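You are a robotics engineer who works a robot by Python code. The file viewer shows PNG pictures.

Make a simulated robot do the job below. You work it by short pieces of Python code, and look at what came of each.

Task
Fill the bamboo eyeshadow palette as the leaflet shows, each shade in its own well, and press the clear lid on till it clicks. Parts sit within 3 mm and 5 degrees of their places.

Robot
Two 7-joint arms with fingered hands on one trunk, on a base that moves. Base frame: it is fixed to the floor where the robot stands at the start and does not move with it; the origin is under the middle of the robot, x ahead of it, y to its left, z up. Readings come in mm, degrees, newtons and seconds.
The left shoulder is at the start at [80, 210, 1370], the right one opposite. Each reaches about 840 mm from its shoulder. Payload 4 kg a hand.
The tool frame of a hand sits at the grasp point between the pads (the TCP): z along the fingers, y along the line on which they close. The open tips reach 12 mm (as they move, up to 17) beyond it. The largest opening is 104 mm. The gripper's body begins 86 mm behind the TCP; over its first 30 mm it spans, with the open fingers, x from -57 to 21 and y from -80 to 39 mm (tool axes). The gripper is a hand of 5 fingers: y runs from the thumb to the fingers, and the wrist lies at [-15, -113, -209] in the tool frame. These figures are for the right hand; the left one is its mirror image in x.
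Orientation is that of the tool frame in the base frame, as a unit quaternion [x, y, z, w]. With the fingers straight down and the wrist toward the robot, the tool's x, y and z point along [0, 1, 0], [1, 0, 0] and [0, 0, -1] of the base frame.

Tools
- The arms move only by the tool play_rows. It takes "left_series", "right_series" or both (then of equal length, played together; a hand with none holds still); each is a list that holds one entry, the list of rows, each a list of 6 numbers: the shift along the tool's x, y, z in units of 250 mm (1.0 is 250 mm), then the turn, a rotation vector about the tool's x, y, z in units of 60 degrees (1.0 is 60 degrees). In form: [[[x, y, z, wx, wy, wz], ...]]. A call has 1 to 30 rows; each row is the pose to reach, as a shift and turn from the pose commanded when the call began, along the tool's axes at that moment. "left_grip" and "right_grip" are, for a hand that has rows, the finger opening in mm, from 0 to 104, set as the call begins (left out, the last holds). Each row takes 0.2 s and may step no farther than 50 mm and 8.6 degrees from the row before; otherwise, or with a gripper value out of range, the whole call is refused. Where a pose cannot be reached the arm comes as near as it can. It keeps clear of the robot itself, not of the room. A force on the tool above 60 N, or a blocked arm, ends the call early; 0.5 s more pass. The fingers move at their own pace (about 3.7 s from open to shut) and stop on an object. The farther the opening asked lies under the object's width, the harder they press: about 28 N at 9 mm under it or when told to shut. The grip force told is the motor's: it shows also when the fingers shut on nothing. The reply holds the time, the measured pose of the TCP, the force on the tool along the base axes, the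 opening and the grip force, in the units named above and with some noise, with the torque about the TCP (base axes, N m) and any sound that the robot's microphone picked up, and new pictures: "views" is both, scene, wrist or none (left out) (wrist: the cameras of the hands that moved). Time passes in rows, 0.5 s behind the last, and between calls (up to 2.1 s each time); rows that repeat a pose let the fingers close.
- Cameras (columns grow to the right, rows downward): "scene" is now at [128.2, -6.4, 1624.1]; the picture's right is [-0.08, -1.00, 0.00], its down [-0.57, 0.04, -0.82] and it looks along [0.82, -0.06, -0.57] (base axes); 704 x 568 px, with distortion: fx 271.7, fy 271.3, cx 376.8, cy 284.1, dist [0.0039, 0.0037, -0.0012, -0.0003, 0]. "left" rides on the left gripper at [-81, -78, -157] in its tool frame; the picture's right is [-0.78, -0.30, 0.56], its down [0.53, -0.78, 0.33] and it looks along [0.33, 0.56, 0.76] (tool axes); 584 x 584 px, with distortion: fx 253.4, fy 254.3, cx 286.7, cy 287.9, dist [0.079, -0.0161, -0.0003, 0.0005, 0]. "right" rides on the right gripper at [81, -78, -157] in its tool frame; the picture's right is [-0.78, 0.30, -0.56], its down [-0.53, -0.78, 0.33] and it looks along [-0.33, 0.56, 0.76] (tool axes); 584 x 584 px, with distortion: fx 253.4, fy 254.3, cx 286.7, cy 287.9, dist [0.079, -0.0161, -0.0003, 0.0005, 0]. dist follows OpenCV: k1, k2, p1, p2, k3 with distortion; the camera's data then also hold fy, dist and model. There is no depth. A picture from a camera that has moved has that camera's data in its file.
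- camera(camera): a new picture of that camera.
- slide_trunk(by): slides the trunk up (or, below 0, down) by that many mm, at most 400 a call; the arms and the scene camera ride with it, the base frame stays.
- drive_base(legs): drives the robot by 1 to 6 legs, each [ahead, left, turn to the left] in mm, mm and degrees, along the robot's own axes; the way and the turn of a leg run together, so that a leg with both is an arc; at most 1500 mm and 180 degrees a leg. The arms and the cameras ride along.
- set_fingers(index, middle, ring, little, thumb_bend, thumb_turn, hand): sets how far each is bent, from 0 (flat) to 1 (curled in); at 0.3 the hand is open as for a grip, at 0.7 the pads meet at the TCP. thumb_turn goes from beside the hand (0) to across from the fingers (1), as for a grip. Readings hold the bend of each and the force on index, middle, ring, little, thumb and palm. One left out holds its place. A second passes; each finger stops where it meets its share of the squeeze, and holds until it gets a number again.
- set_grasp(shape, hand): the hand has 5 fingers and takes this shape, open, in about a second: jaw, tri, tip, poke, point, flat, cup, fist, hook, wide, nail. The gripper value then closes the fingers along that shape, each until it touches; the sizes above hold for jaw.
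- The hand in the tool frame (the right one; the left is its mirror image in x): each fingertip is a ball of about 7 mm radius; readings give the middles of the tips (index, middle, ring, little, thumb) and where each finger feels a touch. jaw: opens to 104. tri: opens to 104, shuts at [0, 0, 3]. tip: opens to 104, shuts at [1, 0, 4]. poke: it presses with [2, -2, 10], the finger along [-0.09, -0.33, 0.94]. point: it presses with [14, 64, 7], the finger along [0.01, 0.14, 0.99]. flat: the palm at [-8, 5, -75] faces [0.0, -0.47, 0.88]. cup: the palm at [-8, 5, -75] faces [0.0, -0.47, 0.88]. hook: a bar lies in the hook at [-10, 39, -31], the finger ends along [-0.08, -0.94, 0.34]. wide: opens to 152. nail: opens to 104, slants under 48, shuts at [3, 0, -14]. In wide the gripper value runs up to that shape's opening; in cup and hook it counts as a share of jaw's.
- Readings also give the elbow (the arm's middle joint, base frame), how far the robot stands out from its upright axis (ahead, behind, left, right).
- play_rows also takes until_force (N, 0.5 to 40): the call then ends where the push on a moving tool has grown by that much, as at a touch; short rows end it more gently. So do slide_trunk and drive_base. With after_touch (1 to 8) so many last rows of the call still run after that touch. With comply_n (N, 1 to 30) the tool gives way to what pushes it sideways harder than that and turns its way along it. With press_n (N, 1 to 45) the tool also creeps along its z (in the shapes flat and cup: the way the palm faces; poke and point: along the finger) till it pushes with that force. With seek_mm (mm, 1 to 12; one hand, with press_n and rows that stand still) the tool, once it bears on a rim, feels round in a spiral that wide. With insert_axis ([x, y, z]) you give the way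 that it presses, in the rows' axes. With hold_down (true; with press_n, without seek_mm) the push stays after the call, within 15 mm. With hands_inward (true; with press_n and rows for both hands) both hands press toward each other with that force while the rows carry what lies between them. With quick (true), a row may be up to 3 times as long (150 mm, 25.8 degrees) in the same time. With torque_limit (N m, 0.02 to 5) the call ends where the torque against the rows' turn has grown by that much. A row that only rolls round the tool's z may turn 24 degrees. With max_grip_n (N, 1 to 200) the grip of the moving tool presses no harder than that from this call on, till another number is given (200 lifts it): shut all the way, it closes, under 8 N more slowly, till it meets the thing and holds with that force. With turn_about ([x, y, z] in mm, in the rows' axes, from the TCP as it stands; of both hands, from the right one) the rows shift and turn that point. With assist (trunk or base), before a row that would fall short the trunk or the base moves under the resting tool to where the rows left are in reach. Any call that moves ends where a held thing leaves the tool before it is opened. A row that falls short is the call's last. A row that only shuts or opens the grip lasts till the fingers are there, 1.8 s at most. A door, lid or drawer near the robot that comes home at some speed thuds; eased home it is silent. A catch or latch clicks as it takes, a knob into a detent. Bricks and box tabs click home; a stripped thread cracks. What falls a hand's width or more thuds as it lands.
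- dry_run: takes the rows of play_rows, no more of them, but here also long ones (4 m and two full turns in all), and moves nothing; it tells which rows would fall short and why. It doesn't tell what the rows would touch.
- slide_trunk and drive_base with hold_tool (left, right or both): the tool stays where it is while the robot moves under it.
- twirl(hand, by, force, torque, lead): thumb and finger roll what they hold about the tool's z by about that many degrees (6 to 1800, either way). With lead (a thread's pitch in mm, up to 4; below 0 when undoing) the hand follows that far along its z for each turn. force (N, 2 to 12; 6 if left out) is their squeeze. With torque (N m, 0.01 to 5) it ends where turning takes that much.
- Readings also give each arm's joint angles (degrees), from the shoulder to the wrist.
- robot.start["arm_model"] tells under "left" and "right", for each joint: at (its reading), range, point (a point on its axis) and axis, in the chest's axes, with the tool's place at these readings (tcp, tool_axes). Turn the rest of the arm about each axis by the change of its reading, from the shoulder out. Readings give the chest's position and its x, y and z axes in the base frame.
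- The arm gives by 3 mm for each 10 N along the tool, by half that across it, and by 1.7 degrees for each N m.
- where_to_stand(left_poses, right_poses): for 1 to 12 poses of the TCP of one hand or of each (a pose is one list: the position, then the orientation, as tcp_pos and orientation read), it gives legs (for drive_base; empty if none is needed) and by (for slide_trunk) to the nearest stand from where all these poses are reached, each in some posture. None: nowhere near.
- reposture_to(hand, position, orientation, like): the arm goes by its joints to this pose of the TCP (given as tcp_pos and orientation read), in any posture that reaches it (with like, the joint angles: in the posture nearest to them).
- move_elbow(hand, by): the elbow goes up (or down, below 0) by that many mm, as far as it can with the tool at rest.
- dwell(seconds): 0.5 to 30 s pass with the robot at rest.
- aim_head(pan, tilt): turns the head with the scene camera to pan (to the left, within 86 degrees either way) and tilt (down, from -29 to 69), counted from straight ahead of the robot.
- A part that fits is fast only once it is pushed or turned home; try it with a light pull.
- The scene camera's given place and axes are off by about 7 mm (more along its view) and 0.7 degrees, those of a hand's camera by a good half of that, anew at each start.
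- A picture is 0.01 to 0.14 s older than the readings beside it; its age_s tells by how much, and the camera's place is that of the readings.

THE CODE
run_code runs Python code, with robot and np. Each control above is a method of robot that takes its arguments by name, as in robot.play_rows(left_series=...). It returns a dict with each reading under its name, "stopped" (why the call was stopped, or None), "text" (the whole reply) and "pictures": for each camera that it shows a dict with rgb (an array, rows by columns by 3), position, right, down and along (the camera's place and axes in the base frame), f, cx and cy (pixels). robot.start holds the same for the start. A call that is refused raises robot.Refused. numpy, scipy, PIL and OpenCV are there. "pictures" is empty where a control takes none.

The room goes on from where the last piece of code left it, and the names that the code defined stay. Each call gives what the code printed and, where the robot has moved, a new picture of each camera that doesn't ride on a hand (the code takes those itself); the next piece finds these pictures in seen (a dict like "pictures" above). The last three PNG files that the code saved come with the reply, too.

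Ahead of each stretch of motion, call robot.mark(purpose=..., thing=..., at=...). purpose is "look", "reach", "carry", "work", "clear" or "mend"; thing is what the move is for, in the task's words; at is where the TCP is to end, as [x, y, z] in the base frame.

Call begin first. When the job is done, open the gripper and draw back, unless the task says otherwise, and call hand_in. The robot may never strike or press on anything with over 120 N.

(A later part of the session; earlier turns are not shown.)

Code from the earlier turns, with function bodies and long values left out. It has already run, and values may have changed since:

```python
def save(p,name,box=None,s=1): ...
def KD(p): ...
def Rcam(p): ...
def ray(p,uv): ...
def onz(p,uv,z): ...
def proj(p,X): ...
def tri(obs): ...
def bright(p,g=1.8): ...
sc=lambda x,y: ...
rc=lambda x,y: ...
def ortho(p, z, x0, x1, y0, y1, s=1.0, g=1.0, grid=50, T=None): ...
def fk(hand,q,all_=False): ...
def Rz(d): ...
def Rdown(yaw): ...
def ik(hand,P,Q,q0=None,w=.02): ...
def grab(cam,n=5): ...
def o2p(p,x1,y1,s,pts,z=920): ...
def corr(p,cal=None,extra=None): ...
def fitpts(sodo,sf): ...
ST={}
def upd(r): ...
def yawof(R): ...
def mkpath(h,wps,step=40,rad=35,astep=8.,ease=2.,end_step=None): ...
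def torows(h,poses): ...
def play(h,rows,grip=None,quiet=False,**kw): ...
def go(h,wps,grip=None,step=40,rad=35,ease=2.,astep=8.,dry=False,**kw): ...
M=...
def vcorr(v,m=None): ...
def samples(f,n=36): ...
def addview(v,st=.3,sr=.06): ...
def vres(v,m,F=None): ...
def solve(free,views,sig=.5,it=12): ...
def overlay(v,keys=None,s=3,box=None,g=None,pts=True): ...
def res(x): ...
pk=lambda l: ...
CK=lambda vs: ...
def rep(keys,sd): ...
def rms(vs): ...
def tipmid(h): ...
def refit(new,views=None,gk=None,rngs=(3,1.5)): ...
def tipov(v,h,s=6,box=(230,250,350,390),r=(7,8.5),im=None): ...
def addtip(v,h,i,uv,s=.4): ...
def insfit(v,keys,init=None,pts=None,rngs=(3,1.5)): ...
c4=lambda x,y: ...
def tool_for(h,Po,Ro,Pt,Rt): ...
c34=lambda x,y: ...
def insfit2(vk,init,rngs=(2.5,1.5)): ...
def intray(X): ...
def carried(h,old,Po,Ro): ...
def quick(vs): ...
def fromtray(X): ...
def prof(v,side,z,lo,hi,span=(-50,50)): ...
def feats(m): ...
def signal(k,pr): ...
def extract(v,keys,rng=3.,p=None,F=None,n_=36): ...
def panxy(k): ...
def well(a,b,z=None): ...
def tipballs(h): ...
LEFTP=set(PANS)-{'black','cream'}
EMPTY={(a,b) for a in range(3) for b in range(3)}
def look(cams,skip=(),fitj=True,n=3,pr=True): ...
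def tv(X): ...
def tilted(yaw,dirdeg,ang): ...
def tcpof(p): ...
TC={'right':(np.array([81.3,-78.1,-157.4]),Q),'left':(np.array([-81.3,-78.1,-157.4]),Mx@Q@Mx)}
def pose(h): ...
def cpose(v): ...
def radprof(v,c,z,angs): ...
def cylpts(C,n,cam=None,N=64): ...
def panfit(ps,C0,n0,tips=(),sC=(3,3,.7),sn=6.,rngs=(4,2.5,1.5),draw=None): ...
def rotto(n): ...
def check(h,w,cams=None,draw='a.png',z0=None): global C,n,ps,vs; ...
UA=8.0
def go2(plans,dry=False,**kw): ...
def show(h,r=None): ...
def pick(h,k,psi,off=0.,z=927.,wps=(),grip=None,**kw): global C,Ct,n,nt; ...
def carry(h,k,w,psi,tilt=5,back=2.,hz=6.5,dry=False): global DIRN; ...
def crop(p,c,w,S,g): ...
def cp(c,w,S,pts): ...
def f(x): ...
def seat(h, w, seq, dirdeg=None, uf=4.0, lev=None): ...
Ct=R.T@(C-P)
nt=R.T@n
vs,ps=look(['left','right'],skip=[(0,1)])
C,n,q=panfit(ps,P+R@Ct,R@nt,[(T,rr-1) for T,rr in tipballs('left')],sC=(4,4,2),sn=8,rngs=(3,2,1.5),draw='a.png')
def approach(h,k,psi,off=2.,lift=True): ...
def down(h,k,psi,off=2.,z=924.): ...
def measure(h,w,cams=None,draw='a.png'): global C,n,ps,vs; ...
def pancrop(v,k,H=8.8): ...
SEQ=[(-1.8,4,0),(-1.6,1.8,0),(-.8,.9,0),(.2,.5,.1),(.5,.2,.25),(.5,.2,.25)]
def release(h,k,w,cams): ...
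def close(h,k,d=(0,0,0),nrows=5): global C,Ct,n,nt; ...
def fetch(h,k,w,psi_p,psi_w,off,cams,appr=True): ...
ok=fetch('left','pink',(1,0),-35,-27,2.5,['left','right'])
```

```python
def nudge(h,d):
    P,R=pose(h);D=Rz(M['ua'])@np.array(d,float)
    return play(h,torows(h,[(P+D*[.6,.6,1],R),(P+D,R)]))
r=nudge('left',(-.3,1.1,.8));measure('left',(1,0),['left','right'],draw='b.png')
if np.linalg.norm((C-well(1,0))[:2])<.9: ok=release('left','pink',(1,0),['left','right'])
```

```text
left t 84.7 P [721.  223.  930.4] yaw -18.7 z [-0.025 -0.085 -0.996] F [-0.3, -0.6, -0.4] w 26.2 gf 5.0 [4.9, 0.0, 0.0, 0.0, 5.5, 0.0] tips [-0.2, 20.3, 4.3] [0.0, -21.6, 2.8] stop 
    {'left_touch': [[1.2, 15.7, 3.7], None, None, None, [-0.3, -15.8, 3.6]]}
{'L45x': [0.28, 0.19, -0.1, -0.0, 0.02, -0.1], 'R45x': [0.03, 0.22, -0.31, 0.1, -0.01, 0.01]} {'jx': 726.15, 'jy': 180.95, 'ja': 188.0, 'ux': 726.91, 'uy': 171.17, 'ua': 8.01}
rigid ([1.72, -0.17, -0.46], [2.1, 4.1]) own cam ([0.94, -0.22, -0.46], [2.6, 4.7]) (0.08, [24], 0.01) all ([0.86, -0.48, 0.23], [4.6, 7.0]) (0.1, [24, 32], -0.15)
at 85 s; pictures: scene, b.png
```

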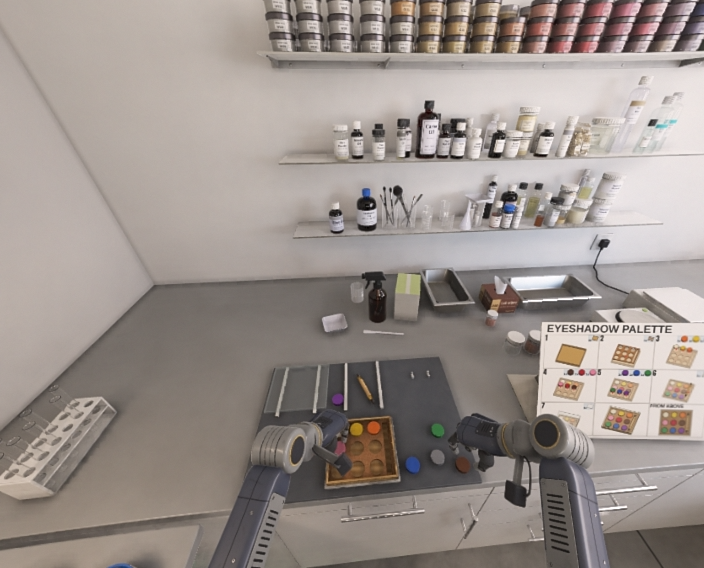

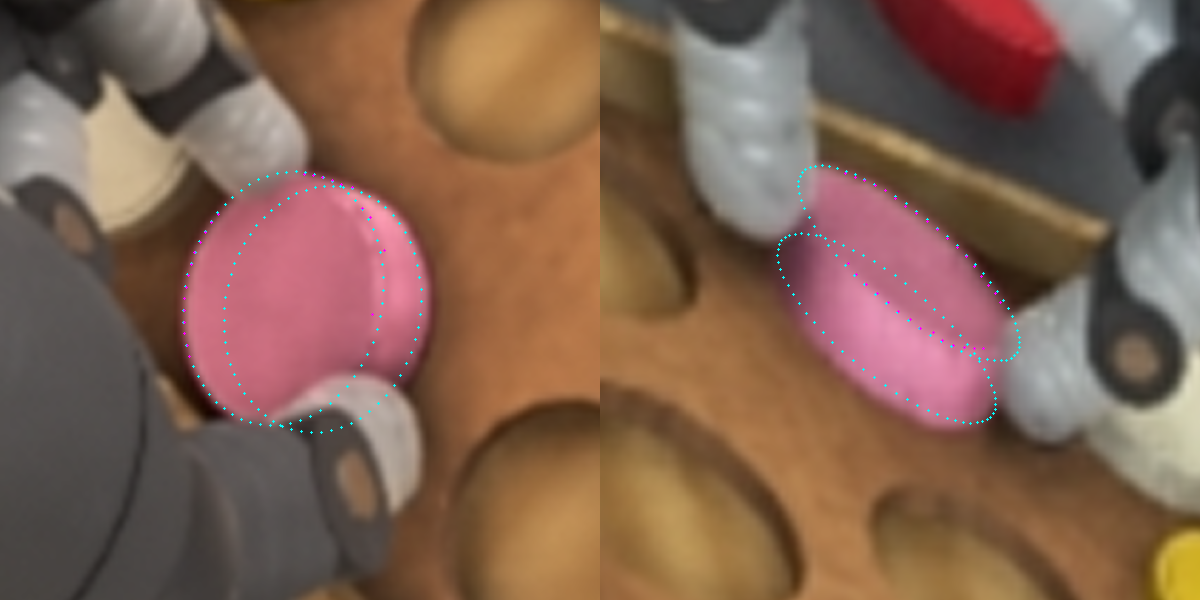

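```python
ok=release('left','pink',(1,0),['left','right'])
```

```text
left t 86.4 P [721.1 223.2 930.6] yaw -18.7 z [-0.024 -0.085 -0.996] F [0.0, 0.3, -0.3] w 31.0 gf 0.2 [0.0, 0.0, 0.1, 0.0, 0.0, 0.1] tips [-0.5, 24.6, 4.0] [0.7, -24.6, 3.1] stop 
{'L46x': [0.09, 0.54, 0.28, -0.02, 0.0, -0.09], 'R46x': [0.09, 0.31, -0.4, 0.11, -0.04, 0.0]} {'jx': 726.12, 'jy': 180.96, 'ja': 188.02, 'ux': 726.9, 'uy': 171.18, 'ua': 8.01}
seen [ 1.07  0.49 -3.33] tilt [-0.  -2.2] (0.12, [48, 50], 0.21)
seated True
at 86 s; pictures: scene, c.png
```

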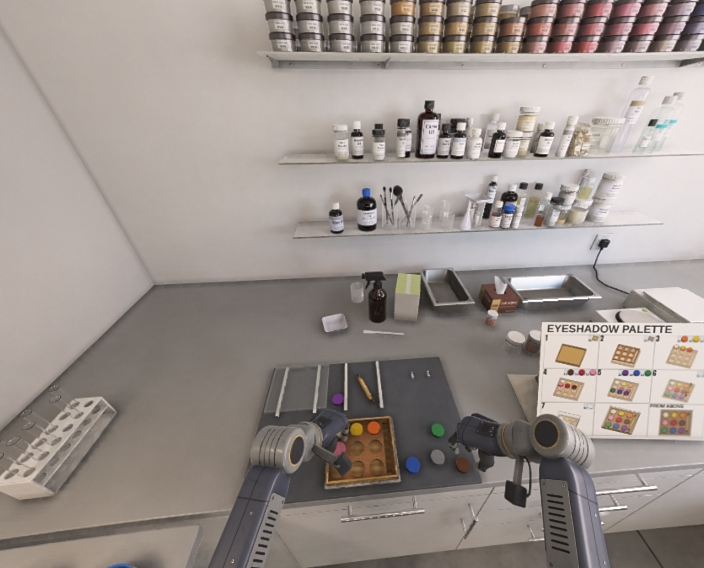

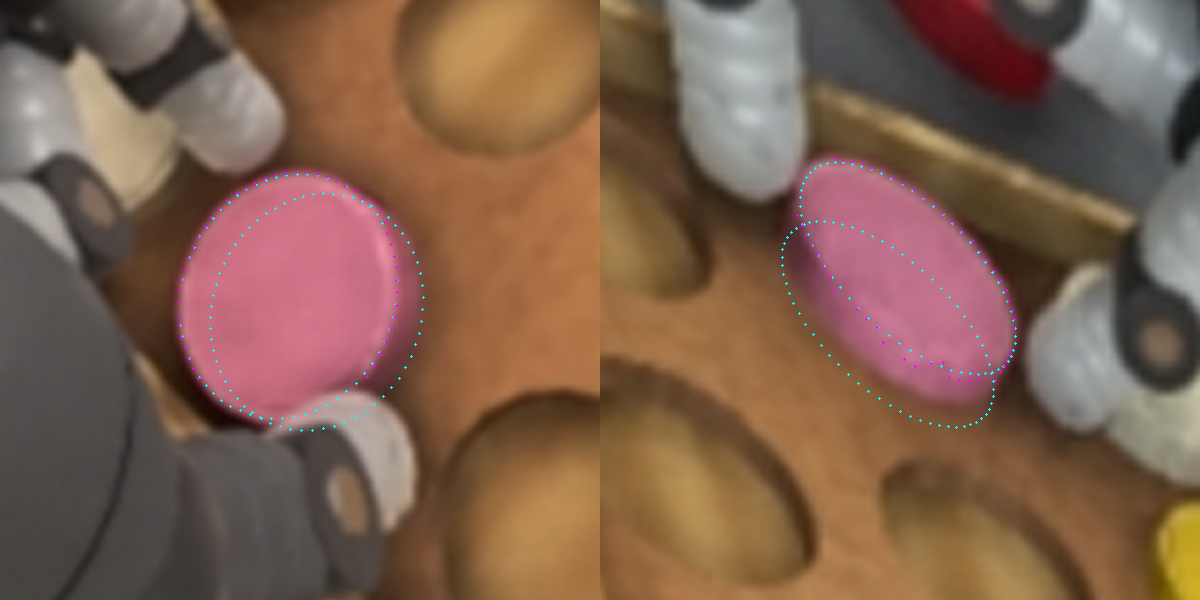

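```python
SEQ=[(-1.8,4.2,0),(-1.5,2.2,0),(-.6,1.4,0),(.3,1.0,.1),(.6,.7,.25)]
def place(h,k,w,cams):
    r=seat(h,w,SEQ,DIRN);measure(h,w,cams,draw='b.png')
    e=C-well(*w)
    if np.linalg.norm(e[:2])<1.05 and e[2]<1.6: return release(h,k,w,cams)
    print('off');return False
ok=fetch('left','red',(1,1),-36,-45,1.5,['left','right']);print(ok)
if ok: ok=place('left','red',(1,1),['left','right'])
```

```text
left t 88.1 P [751.  311.6 947. ] yaw -27.7 z [ 0.001 -0.    -1.   ] F [0.2, -0.8, 0.6] w 31.0 gf 0.1 [0.0, 0.0, 0.0, 0.1, 0.0, 0.1] tips [-0.5, 24.6, 4.0] [0.7, -24.6, 3.1] stop 
left t 89.4 P [752.3 311.2 922.6] yaw -28.2 z [-0.001  0.001 -1.   ] F [-0.7, 0.2, -0.4] w 38.1 gf 0.1 [0.0, 0.1, 0.0, 0.1, 0.0, 0.0] tips [0.2, 28.0, 4.3] [-0.5, -28.6, 3.2] stop 
to go [-0.31 -0.21 -1.22]
left t 90.8 P [752.5 309.8 921.6] yaw -28.3 z [-0.001 -0.    -1.   ] F [-0.2, 0.9, -0.4] w 23.7 gf 4.3 [5.6, 0.0, 0.0, 0.1, 5.8, 0.1] tips [0.0, 20.9, 3.8] [-0.2, -21.5, 3.1] stop 
    {'left_mean force': [-0.08, -0.04, -0.15], 'left_touch': [[1.2, 15.8, 3.6], None, None, None, [1.0, -15.1, 3.3]], 'right_mean force': [-0.01, 0.04, 0.05]}
in tool [ 3.24  0.2  12.91] [0.5 0.6] (0.13, [30], -0.01) moved [2.46 0.26]
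check grip
False
at 91 s; pictures: scene, a.png
```

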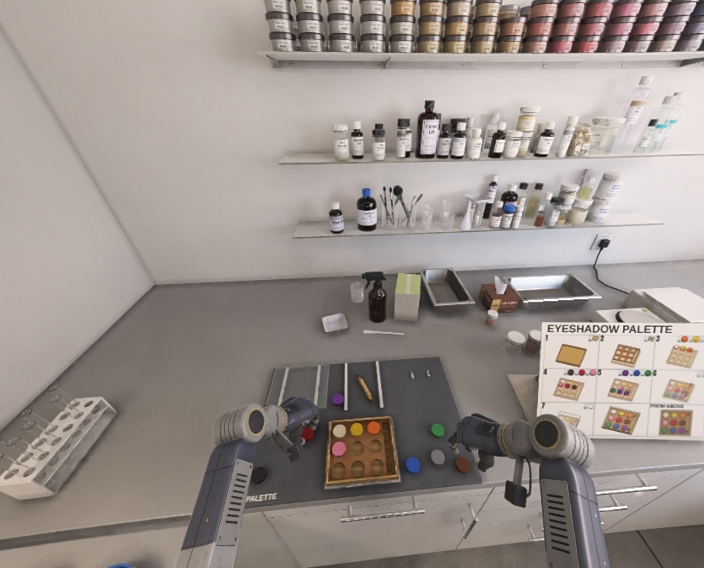

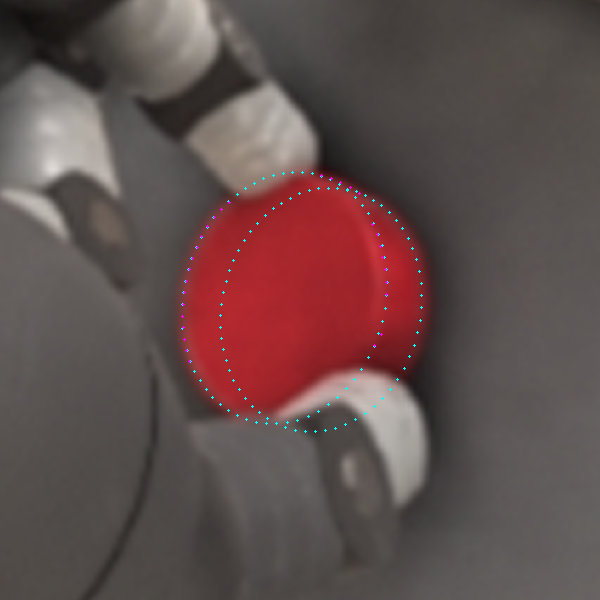

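```python
def held(h):
    t=ST.get(h+'_touch');return ST[h+'_finger_force']>3 and t[0] is not None and t[4] is not None and 29<t[0][1]-t[4][1]<35 and (t[0][2]+t[4][2])/2<4.8
def setdepth(h,z):
    global Ct
    c=TC[h][0];Ct=c+(Ct-c)*(z-c[2])/(Ct[2]-c[2])
def fetch(h,k,w,psi_p,psi_w,off,cams,appr=True,z=923.2):
    if appr:
        r=approach(h,k,psi_p,off)
        if r['stopped']:return False
    d=down(h,k,psi_p,off,z=z)
    if ST['stopped'] or np.abs(d).max()>3.2:return False
    close(h,k,d*[.5,.5,.8 if d[2]<0 else .6])
    if not held(h):print('check grip');return False
    r=carry(h,k,w,psi_w,tilt=7)
    measure(h,w,cams,draw='b.png');P,R=cpose(vs[0])
    return not r['stopped'] and np.linalg.norm(C-(P+R@Ct))<1.8 and held(h)
setdepth('left',13.3)
r=carry('left','red',(1,1),-45,tilt=7);measure('left',(1,1),['left','right']);P,R=cpose(vs[0])
if not r['stopped'] and np.linalg.norm(C-(P+R@Ct))<1.8 and held('left'): ok=place('left','red',(1,1),['left','right'])
```

```text
left t 93.0 P [724.1 180.5 938.4] yaw -37.0 z [-0.077 -0.094 -0.993] F [0.0, -0.6, 0.1] w 23.4 gf 5.0 [5.9, 0.0, 0.0, 0.0, 5.9, 0.0] tips [0.1, 19.8, 5.3] [-0.2, -21.5, 3.1] stop 
    {'left_touch': [[0.5, 16.1, 3.7], None, None, None, [0.3, -15.5, 2.3]]}
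err [0.52 2.33 2.13]
{'L50x': [0.31, 0.03, 1.83, -0.02, -0.04, -0.1], 'R50x': [-0.05, 0.14, 0.03, 0.15, 0.02, 0.0]} {'jx': 726.01, 'jy': 181.3, 'ja': 188.0, 'ux': 727.22, 'uy': 171.04, 'ua': 7.98}
rigid ([-0.16, 0.25, 10.52], [5.9, 4.7]) own cam ([-0.18, 0.18, 10.52], [6.8, 4.7]) (0.24, [25], -0.01) all ([-0.52, 0.06, 11.05], [5.7, 6.5]) (0.21, [25, 32], -0.01)
left t 94.5 P [725.4 178.5 930.9] yaw -37.1 z [-0.067 -0.092 -0.993] F [0.2, -0.1, -0.5] w 23.3 gf 5.0 [6.1, 0.0, 0.1, 0.1, 6.1, 0.0] tips [0.1, 19.8, 5.3] [-0.2, -21.5, 3.1] stop stopped in row 5 (left hand): the force on the tool changed by as much as was asked; the commanded pose now lies on the row's line, as far along as the tool got
    {'left_touch': [[0.5, 16.3, 4.1], None, None, None, [1.1, -14.8, 2.9]]}
{'L51x': [0.01, 0.06, 0.54, 0.05, 0.09, -0.06], 'R51x': [0.21, 0.14, -0.04, 0.13, 0.02, -0.01]} {'jx': 726.07, 'jy': 181.41, 'ja': 188.01, 'ux': 727.35, 'uy': 171.13, 'ua': 7.93}
rigid ([0.35, -1.58, 1.5], [5.4, 4.6]) own cam ([0.17, -1.18, 1.49], [6.7, 4.5]) (0.15, [26], 0.01) all ([0.1, -1.31, 1.72], [7.4, 5.7]) (0.14, [21, 31], -0.04)
off
at 95 s; pictures: scene, a.png, b.png
```

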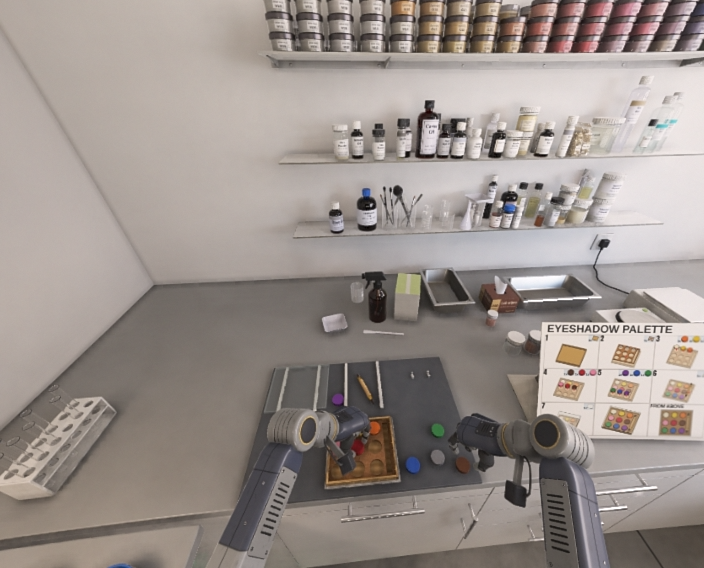

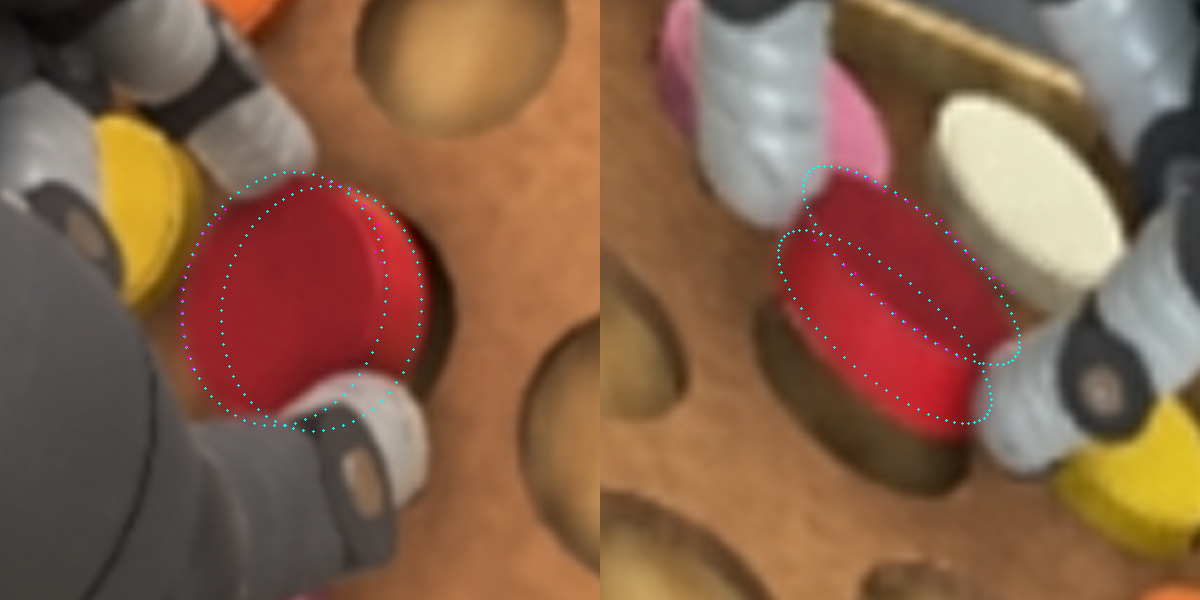

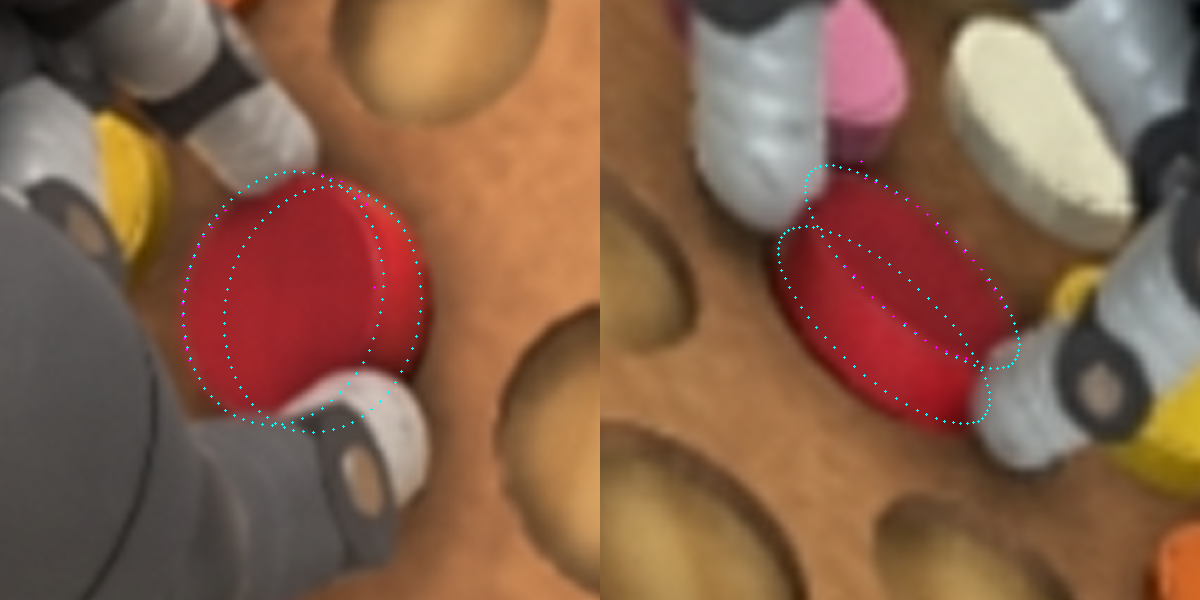

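```python
r=nudge('left',(.3,1.5,0));measure('left',(1,1),['left','right'],draw='b.png')
if np.linalg.norm((C-well(1,1))[:2])<.9: ok=release('left','red',(1,1),['left','right'])
```

```text
left t 95.2 P [724.5 179.8 929.9] yaw -37.0 z [-0.06  -0.082 -0.995] F [-1.1, -1.1, 0.8] w 23.3 gf 5.1 [7.3, 0.0, 0.0, 0.1, 6.1, 0.0] tips [0.1, 19.8, 5.3] [-0.2, -21.5, 3.1] stop 
    {'left_touch': [[0.2, 16.9, 6.0], None, None, None, [1.4, -15.3, 2.4]]}
{'L52x': [-0.21, -0.05, 1.29, -0.01, -0.01, -0.17], 'R52x': [0.09, 0.18, 0.08, 0.14, 0.03, -0.01]} {'jx': 726.07, 'jy': 181.4, 'ja': 188.02, 'ux': 727.34, 'uy': 171.13, 'ua': 7.94}
rigid ([-0.29, -0.57, 1.52], [4.9, 4.2]) own cam ([-0.72, -0.16, 1.52], [5.5, 3.6]) (0.12, [24], 0.15) all ([-0.53, 0.29, 1.49], [6.3, 5.7]) (0.1, [17, 32], -0.06)
left t 97.1 P [724.9 180.7 930.1] yaw -37.0 z [-0.064 -0.083 -0.994] F [0.0, -0.2, 0.4] w 34.5 gf 0.3 [0.1, 0.0, 0.0, 0.0, 0.1, 0.0] tips [-0.2, 25.0, 3.8] [-0.1, -26.2, 2.1] stop 
{'L53x': [0.26, 0.23, 1.12, 0.11, -0.06, -0.14], 'R53x': [0.13, 0.08, 0.03, 0.14, 0.05, -0.02]} {'jx': 726.0, 'jy': 181.47, 'ja': 188.04, 'ux': 727.23, 'uy': 171.2, 'ua': 7.98}
seen [ 0.96  0.72 -5.28] tilt [-4.  -8.2] (0.27, [41, 51], 0.63)
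seated False
at 97 s; pictures: scene, b.png, c.png
```

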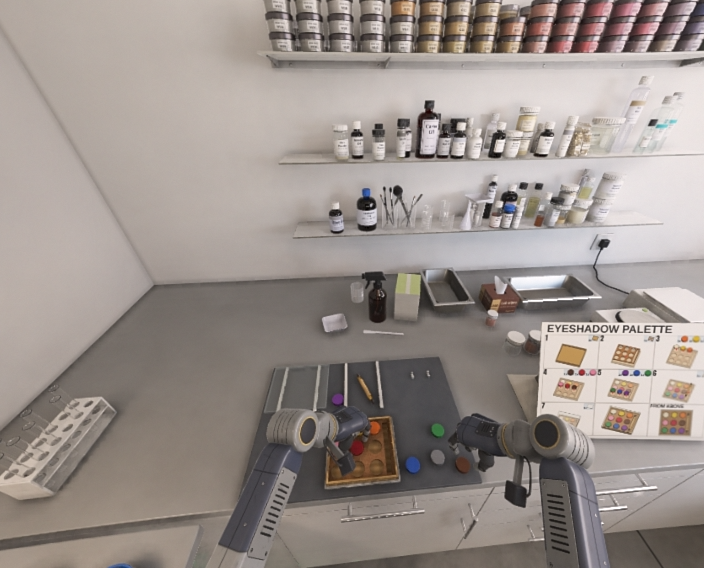

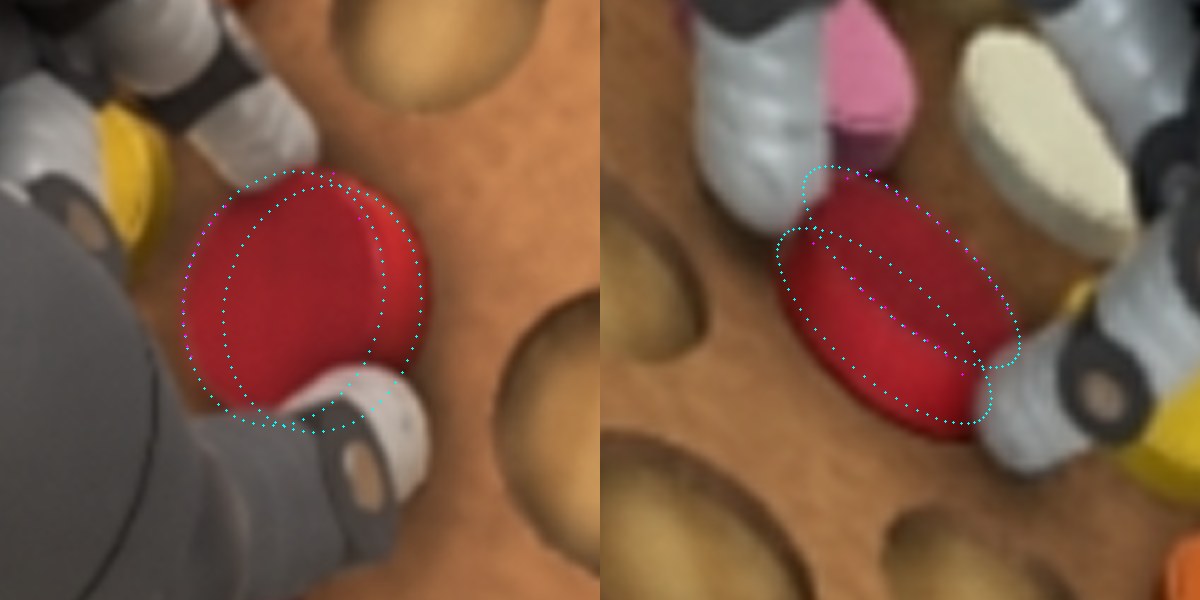

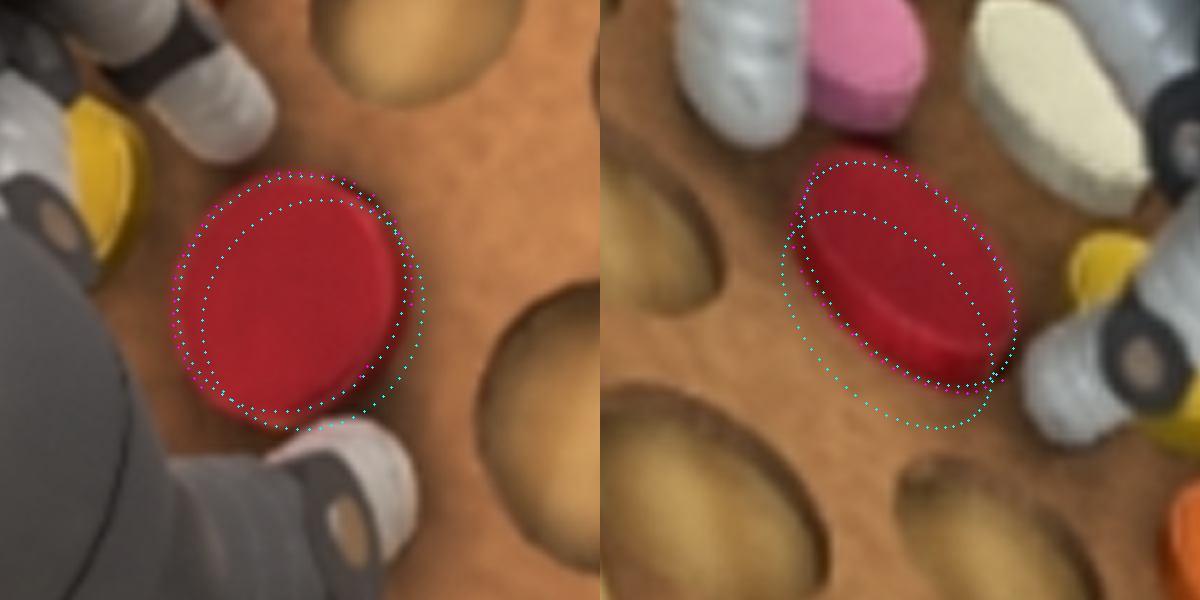

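```python
def check(h,w,cams=None,draw='a.png',z0=None):
    global C,n,vs,ps
    vs,ps=look(list(cams or [h]),skip=[w])
    C,n,q=panfit(ps,well(*w)+[0,0,-2.7],np.array([0,0,1.]),tipballs(h),draw=draw,sC=(2,2,.1 if len(ps)==1 else 1),sn=5.,rngs=(1.8,1.5))
    print('seen',tv(C-well(*w)).round(2),'tilt',np.degrees(tv(n)[:2]).round(1),q)
check('left',(1,1),['left','right'])
```

```text
{'L54x': [0.29, 0.25, 1.11, 0.11, -0.06, -0.16], 'R54x': [0.08, 0.09, 0.02, 0.13, 0.02, 0.01]} {'jx': 726.04, 'jy': 181.39, 'ja': 187.98, 'ux': 727.21, 'uy': 171.18, 'ua': 7.98}
seen [ 0.09  0.53 -3.  ] tilt [-0.3 -0.2] (0.18, [49, 59], 0.17)
at 97 s; pictures: a.png
```

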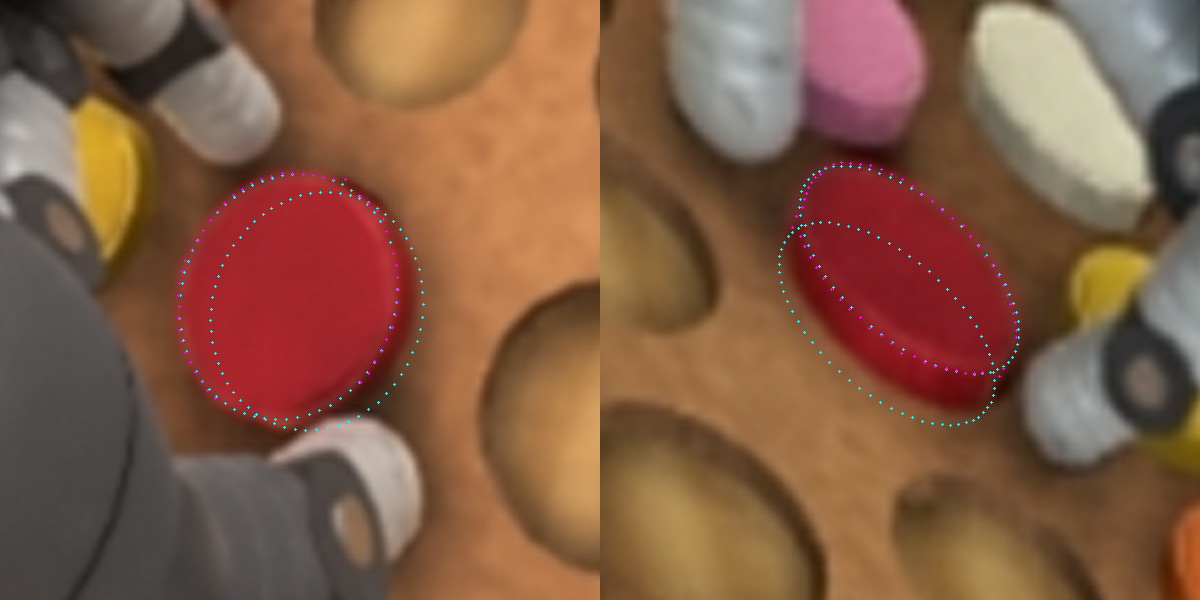

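```python
EMPTY.discard((1,1))
def mat(u,v,z): return np.array([726.7,170.,z])+Rz(UA)@[u,v,0]
P,R=pose('left');Rg=Rdown(UA+45);Pg=panxy('brown')-Rg@[1.5,-1.,0]+[0,0,923.8];dP=pose('right')[0]-cpose(vs[1])[0]
robot.mark(purpose='reach',thing='brown eyeshadow pan',at=Pg.round().tolist())
r=go2({'left':([(P+[0,0,36],R),(mat(60,265,975),Rdown(UA-45))],None,0,dict(rad=20,step=40)),'right':([(Pg+dP,Rg)],41,3,dict(step=8))})
vs,ps=look(['right','left']);d=Pg-cpose(vs[0])[0];print(d)
if np.abs(d).max()<3:
    close('right','brown',d*[.5,.5,.8]);print(held('right'))
save(overlay(vs[1],None,2,None,g=1.2),'b.png')
```

```text
left t 100.2 P [749.3 438.3 978. ] yaw -37.1 z [-0.002  0.004 -1.   ] F [-0.1, -0.1, -0.6] w 32.9 gf 0.1 [0.0, 0.1, 0.0, 0.0, 0.1, 0.0] tips [0.1, 23.7, 4.6] [-0.1, -26.2, 2.1] stop 
right t 100.2 P [704.9 -68.8 923.1] yaw 52.8 z [ 0.001  0.    -1.   ] F [0.6, -0.7, 0.5] w 39.2 gf 0.1 [0.6, 0.0, 0.0, 0.0, 0.0, 0.1] tips [0.2, 27.0, 4.6] [0.5, -28.3, 2.7] stop 
{'R55x': [0.67, -0.3, -0.25, 0.04, -0.08, -0.08], 'L55x': [-0.31, 0.39, -0.6, 0.09, -0.03, -0.08]} {'jx': 726.14, 'jy': 181.08, 'ja': 188.0, 'ux': 727.0, 'uy': 170.25, 'ua': 7.93}
[-0.26671526 -0.92674669  0.8072468 ]
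right t 102.0 P [705.  -68.  924.3] yaw 52.8 z [ 0.001 -0.    -1.   ] F [0.8, -0.6, 0.5] w 28.7 gf 4.8 [4.8, 0.0, 0.0, 0.1, 4.8, 0.1] tips [-0.1, 20.4, 3.5] [-0.1, -22.6, 2.7] stop 
    {'left_mean force': [0.24, -0.1, 0.04], 'right_mean force': [0.26, -0.06, 0.05], 'right_touch': [[-1.6, 15.2, 3.9], None, None, None, [-0.8, -17.0, 3.3]]}
in tool [-0.29 -0.8  14.72] [-0.1  0.1] (0.1, [29], 0.12) moved [1.4  0.11]
True
at 102 s; pictures: scene, a.png, b.png
```

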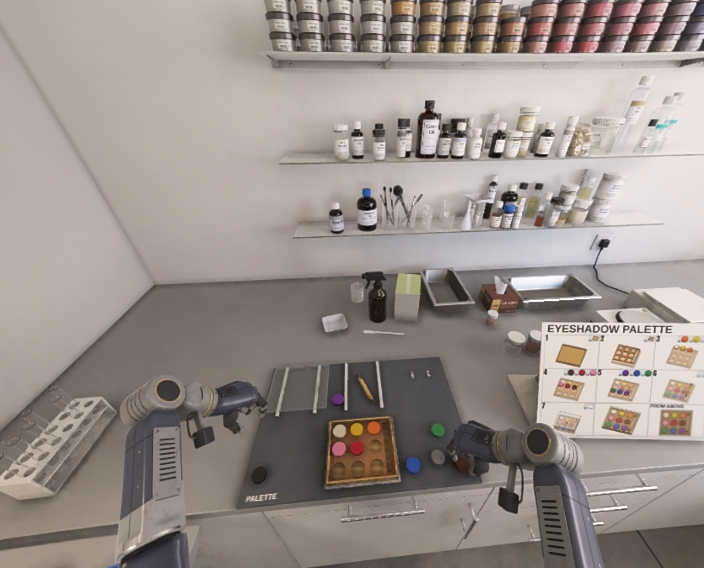

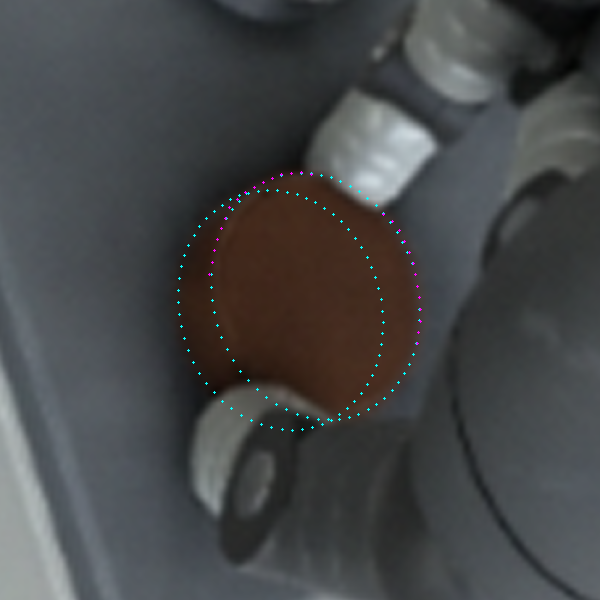

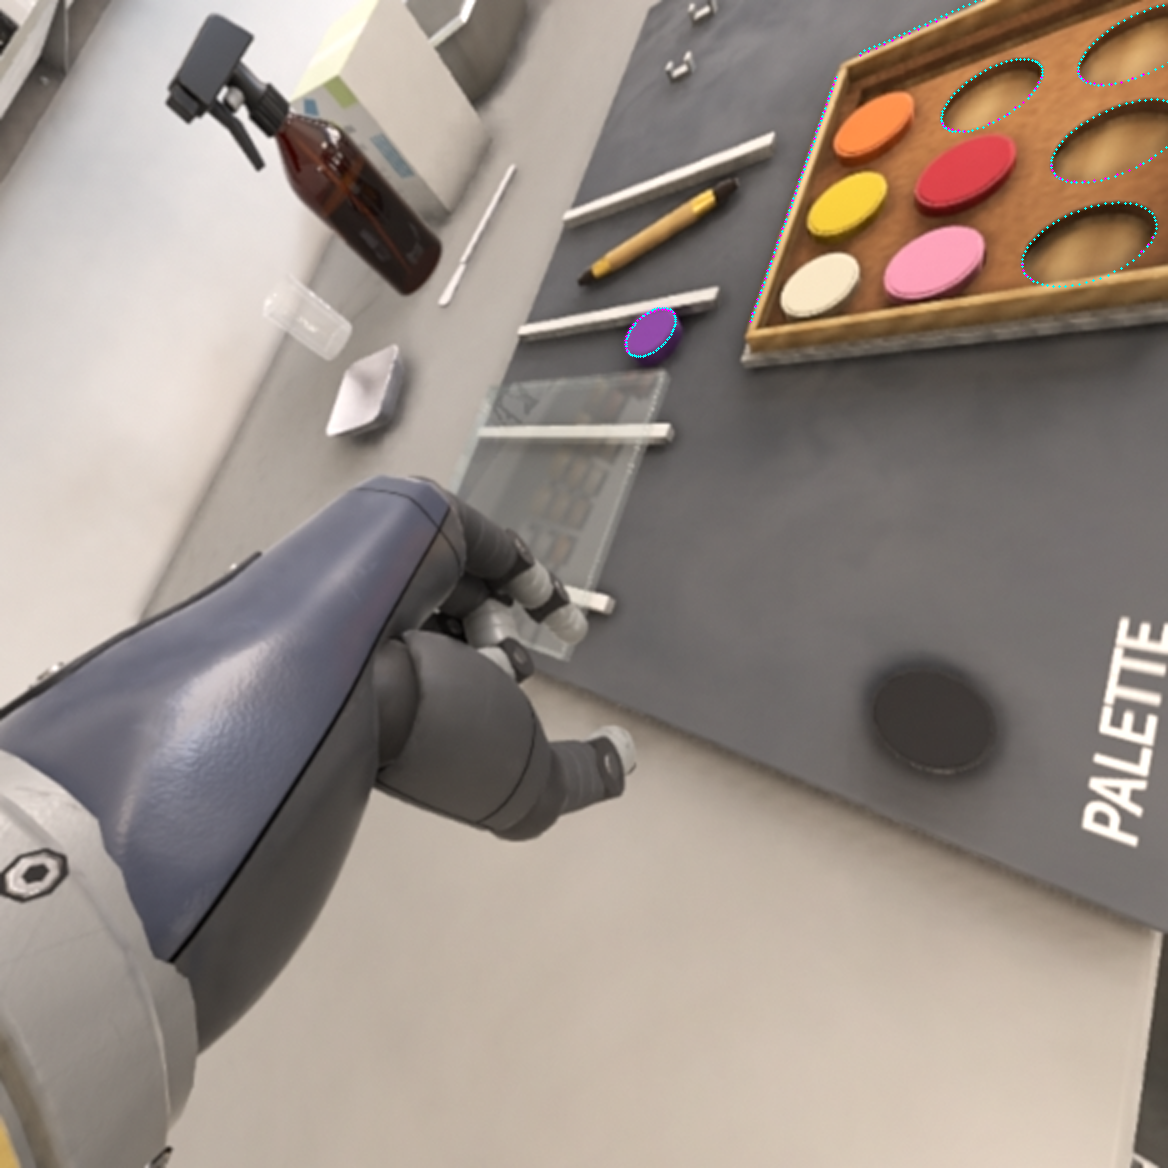

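```python
RL=['right','left']
r=carry('right','brown',(1,2),45,tilt=7);measure('right',(1,2),RL);P,R=cpose(vs[0])
if not r['stopped'] and np.linalg.norm(C-(P+R@Ct))<1.8 and held('right'): ok=place('right','brown',(1,2),RL)
```

```text
right t 104.5 P [730.6 139.3 936.9] yaw 53.1 z [ 0.097 -0.073 -0.993] F [0.3, -0.4, -0.1] w 28.7 gf 4.8 [4.7, 0.0, 0.0, 0.1, 4.8, 0.1] tips [-0.1, 20.4, 3.5] [-0.1, -22.6, 2.7] stop 
    {'right_touch': [[-1.1, 15.2, 4.5], None, None, None, [-1.0, -17.1, 3.0]]}
err [-2.04  1.14 -0.34]
{'R57x': [0.08, 0.23, 1.45, 0.11, 0.03, 0.05], 'L57x': [-0.18, 0.25, -0.36, 0.1, 0.0, -0.11]} {'jx': 726.2, 'jy': 180.91, 'ja': 188.02, 'ux': 726.9, 'uy': 170.71, 'ua': 7.77}
rigid ([-0.42, 0.8, 7.54], [-4.7, 4.8]) own cam ([0.74, 2.05, 7.55], [-5.4, 4.8]) (0.23, [19], 0.24) all ([-0.69, 1.18, 8.49], [-5.4, 5.1]) (0.15, [21, 31], 0.11)
right t 106.2 P [732.5 136.6 931.7] yaw 53.0 z [ 0.089 -0.073 -0.993] F [1.1, 0.0, 1.4] w 28.3 gf 4.6 [5.2, 0.1, 0.1, 0.0, 7.0, 0.2] tips [-0.1, 20.4, 3.5] [-0.1, -22.6, 2.7] stop stopped in row 5 (right hand): the force on the tool changed by as much as was asked; the commanded pose now lies on the row's line, as far along as the tool go
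    {'right_touch': [[-1.4, 14.4, 4.2], None, None, None, [0.4, -18.4, 5.1]]}
{'R58x': [0.34, 0.38, 0.71, 0.16, 0.1, -0.04], 'L58x': [0.28, -0.13, 0.77, -0.09, -0.17, -0.09]} {'jx': 726.09, 'jy': 181.15, 'ja': 187.98, 'ux': 726.74, 'uy': 170.89, 'ua': 7.81}
rigid ([1.16, -2.25, 1.49], [-4.3, 4.6]) own cam ([1.89, -2.14, 1.49], [-5.1, 4.3]) (0.16, [27], 0.2) all ([1.23, -2.3, 1.97], [-4.7, 5.1]) (0.12, [27, 31], 0.12)
off
at 106 s; pictures: scene, a.png, b.png
```

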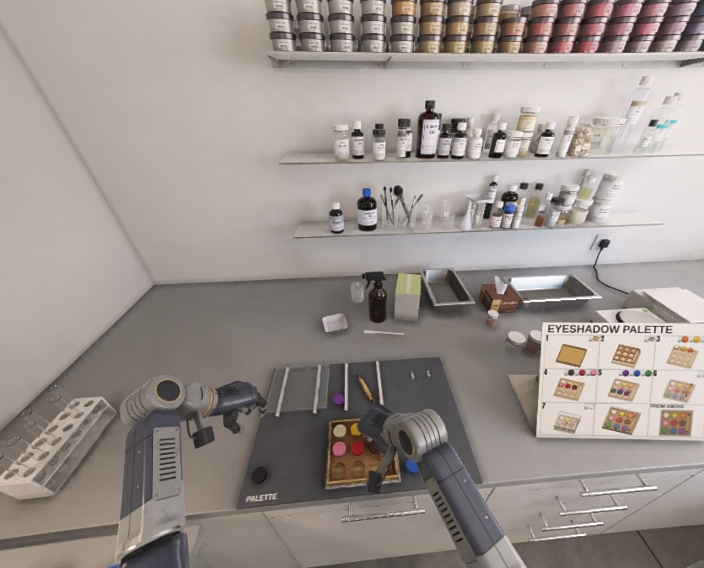

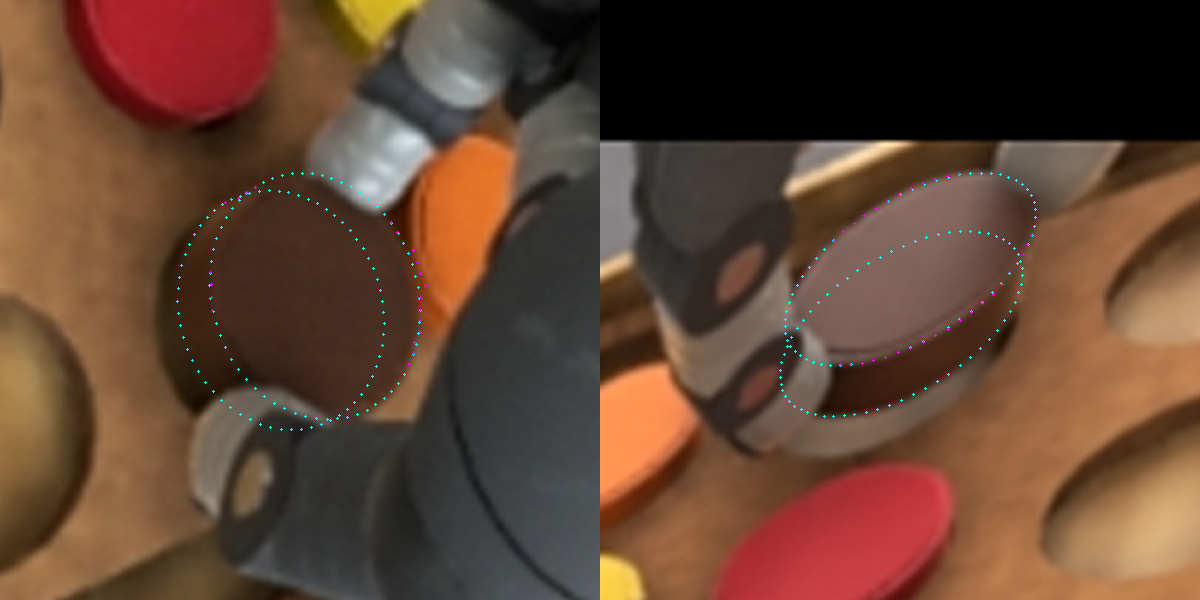

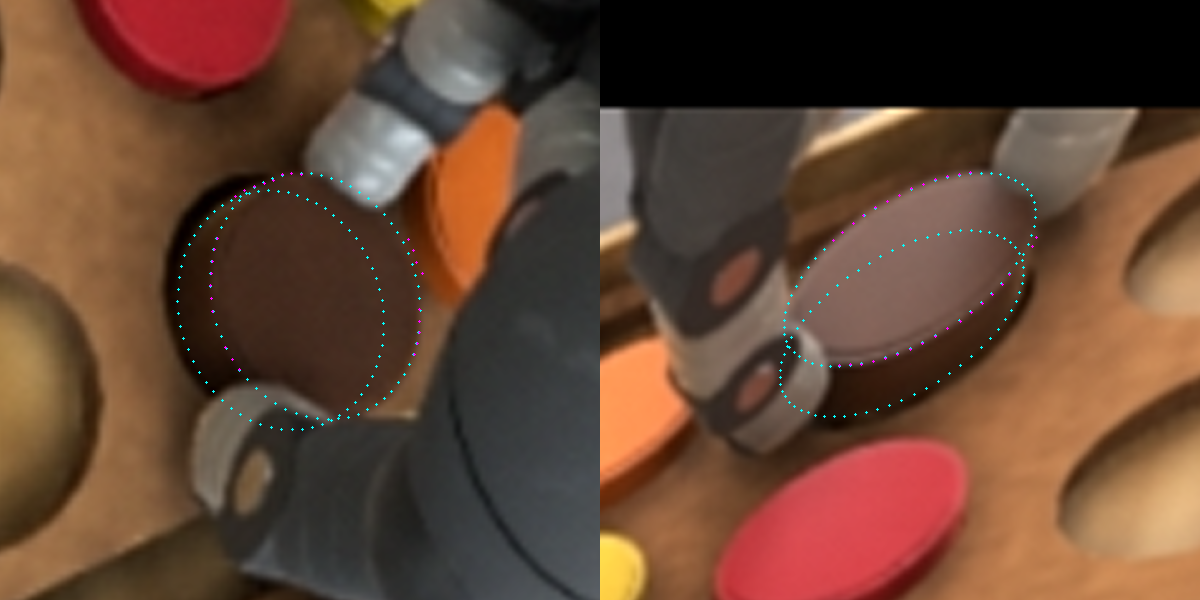

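```python
r=nudge('right',(-1.4,2.4,.5));measure('right',(1,2),RL,draw='b.png')
if np.linalg.norm((C-well(1,2))[:2])<.9: ok=release('right','brown',(1,2),RL)
```

```text
right t 106.6 P [731.9 139.4 932.7] yaw 53.1 z [ 0.089 -0.071 -0.993] F [1.3, -0.6, 1.1] w 28.3 gf 5.0 [6.3, 0.0, 0.0, 0.0, 5.1, 0.0] tips [-0.1, 20.4, 3.5] [-0.1, -22.6, 2.7] stop 
    {'right_touch': [[0.2, 15.8, 4.9], None, None, None, [-1.0, -17.1, 3.1]]}
{'R59x': [0.31, -0.94, 0.28, 0.06, 0.17, -0.09], 'L59x': [0.28, -0.0, 0.66, -0.09, -0.19, -0.1]} {'jx': 726.01, 'jy': 181.61, 'ja': 187.88, 'ux': 726.75, 'uy': 171.15, 'ua': 7.85}
rigid ([0.56, -1.59, 1.9], [-4.2, 4.7]) own cam ([0.93, -1.74, 1.9], [-4.6, 4.5]) (0.15, [27], 0.21) all ([0.69, -1.76, 2.1], [-4.8, 4.8]) (0.1, [26, 32], 0.18)
at 107 s; pictures: scene, b.png
```

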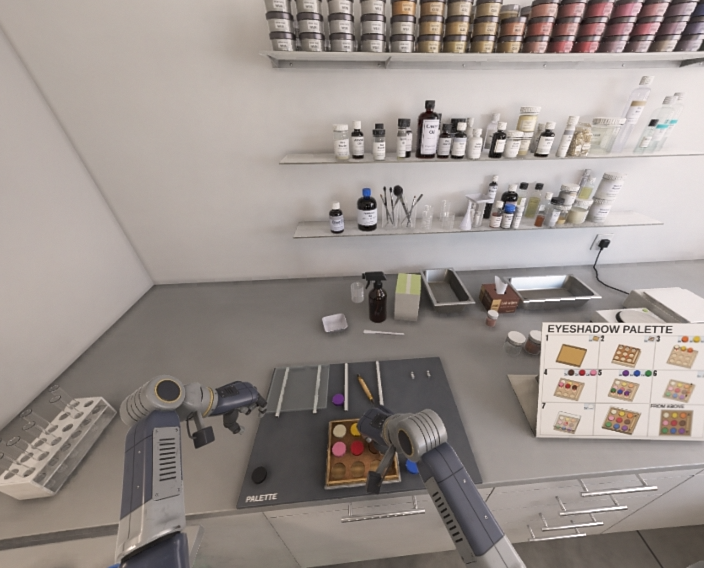

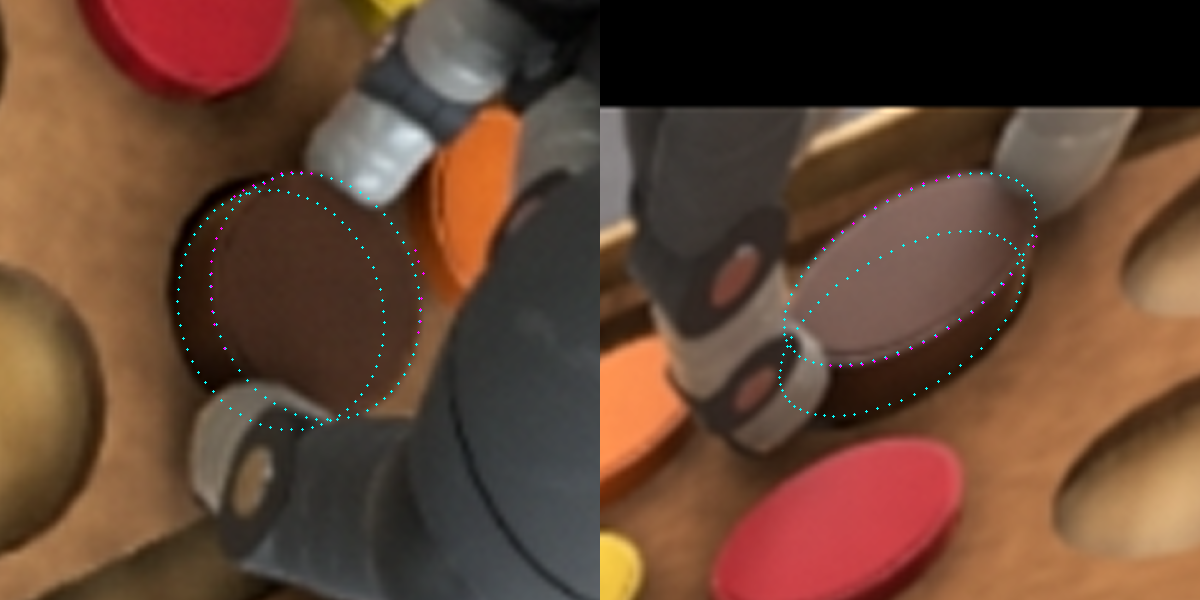

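```python
def hop(h,d,up=1.3,dz=0.):
    P,R=pose(h);D=Rz(M['ua'])@np.array([d[0],d[1],0.])
    return play(h,torows(h,[(P+.3*D+[0,0,up],R),(P+D+[0,0,up],R),(P+D+[0,0,(up+dz)/2],R),(P+D+[0,0,dz],R)]))
r=hop('right',(-.5,1.2),dz=.3);measure('right',(1,2),RL,draw='b.png')
if np.linalg.norm((C-well(1,2))[:2])<.9: ok=release('right','brown',(1,2),RL)
```

```text
right t 107.7 P [730.3 140.2 933.3] yaw 53.2 z [ 0.089 -0.068 -0.994] F [0.2, 0.4, -0.3] w 28.3 gf 5.2 [4.9, 0.1, 0.0, 0.0, 5.1, 0.1] tips [-0.1, 20.4, 3.5] [-0.1, -22.6, 2.7] stop 
    {'right_touch': [[-1.0, 15.2, 4.1], None, None, None, [-1.2, -17.0, 3.3]]}
{'R60x': [-0.11, 0.55, 0.58, 0.04, 0.08, -0.09], 'L60x': [0.2, -0.09, 0.81, -0.12, -0.18, -0.1]} {'jx': 725.95, 'jy': 181.32, 'ja': 187.98, 'ux': 726.81, 'uy': 170.91, 'ua': 7.89}
rigid ([-0.85, 1.24, 2.92], [-4.3, 4.5]) own cam ([-0.64, 1.2, 2.92], [-4.2, 4.4]) (0.18, [25], 0.14) all ([-0.88, 1.13, 3.17], [-4.6, 4.9]) (0.11, [25, 30], 0.16)
at 108 s; pictures: scene, b.png
```

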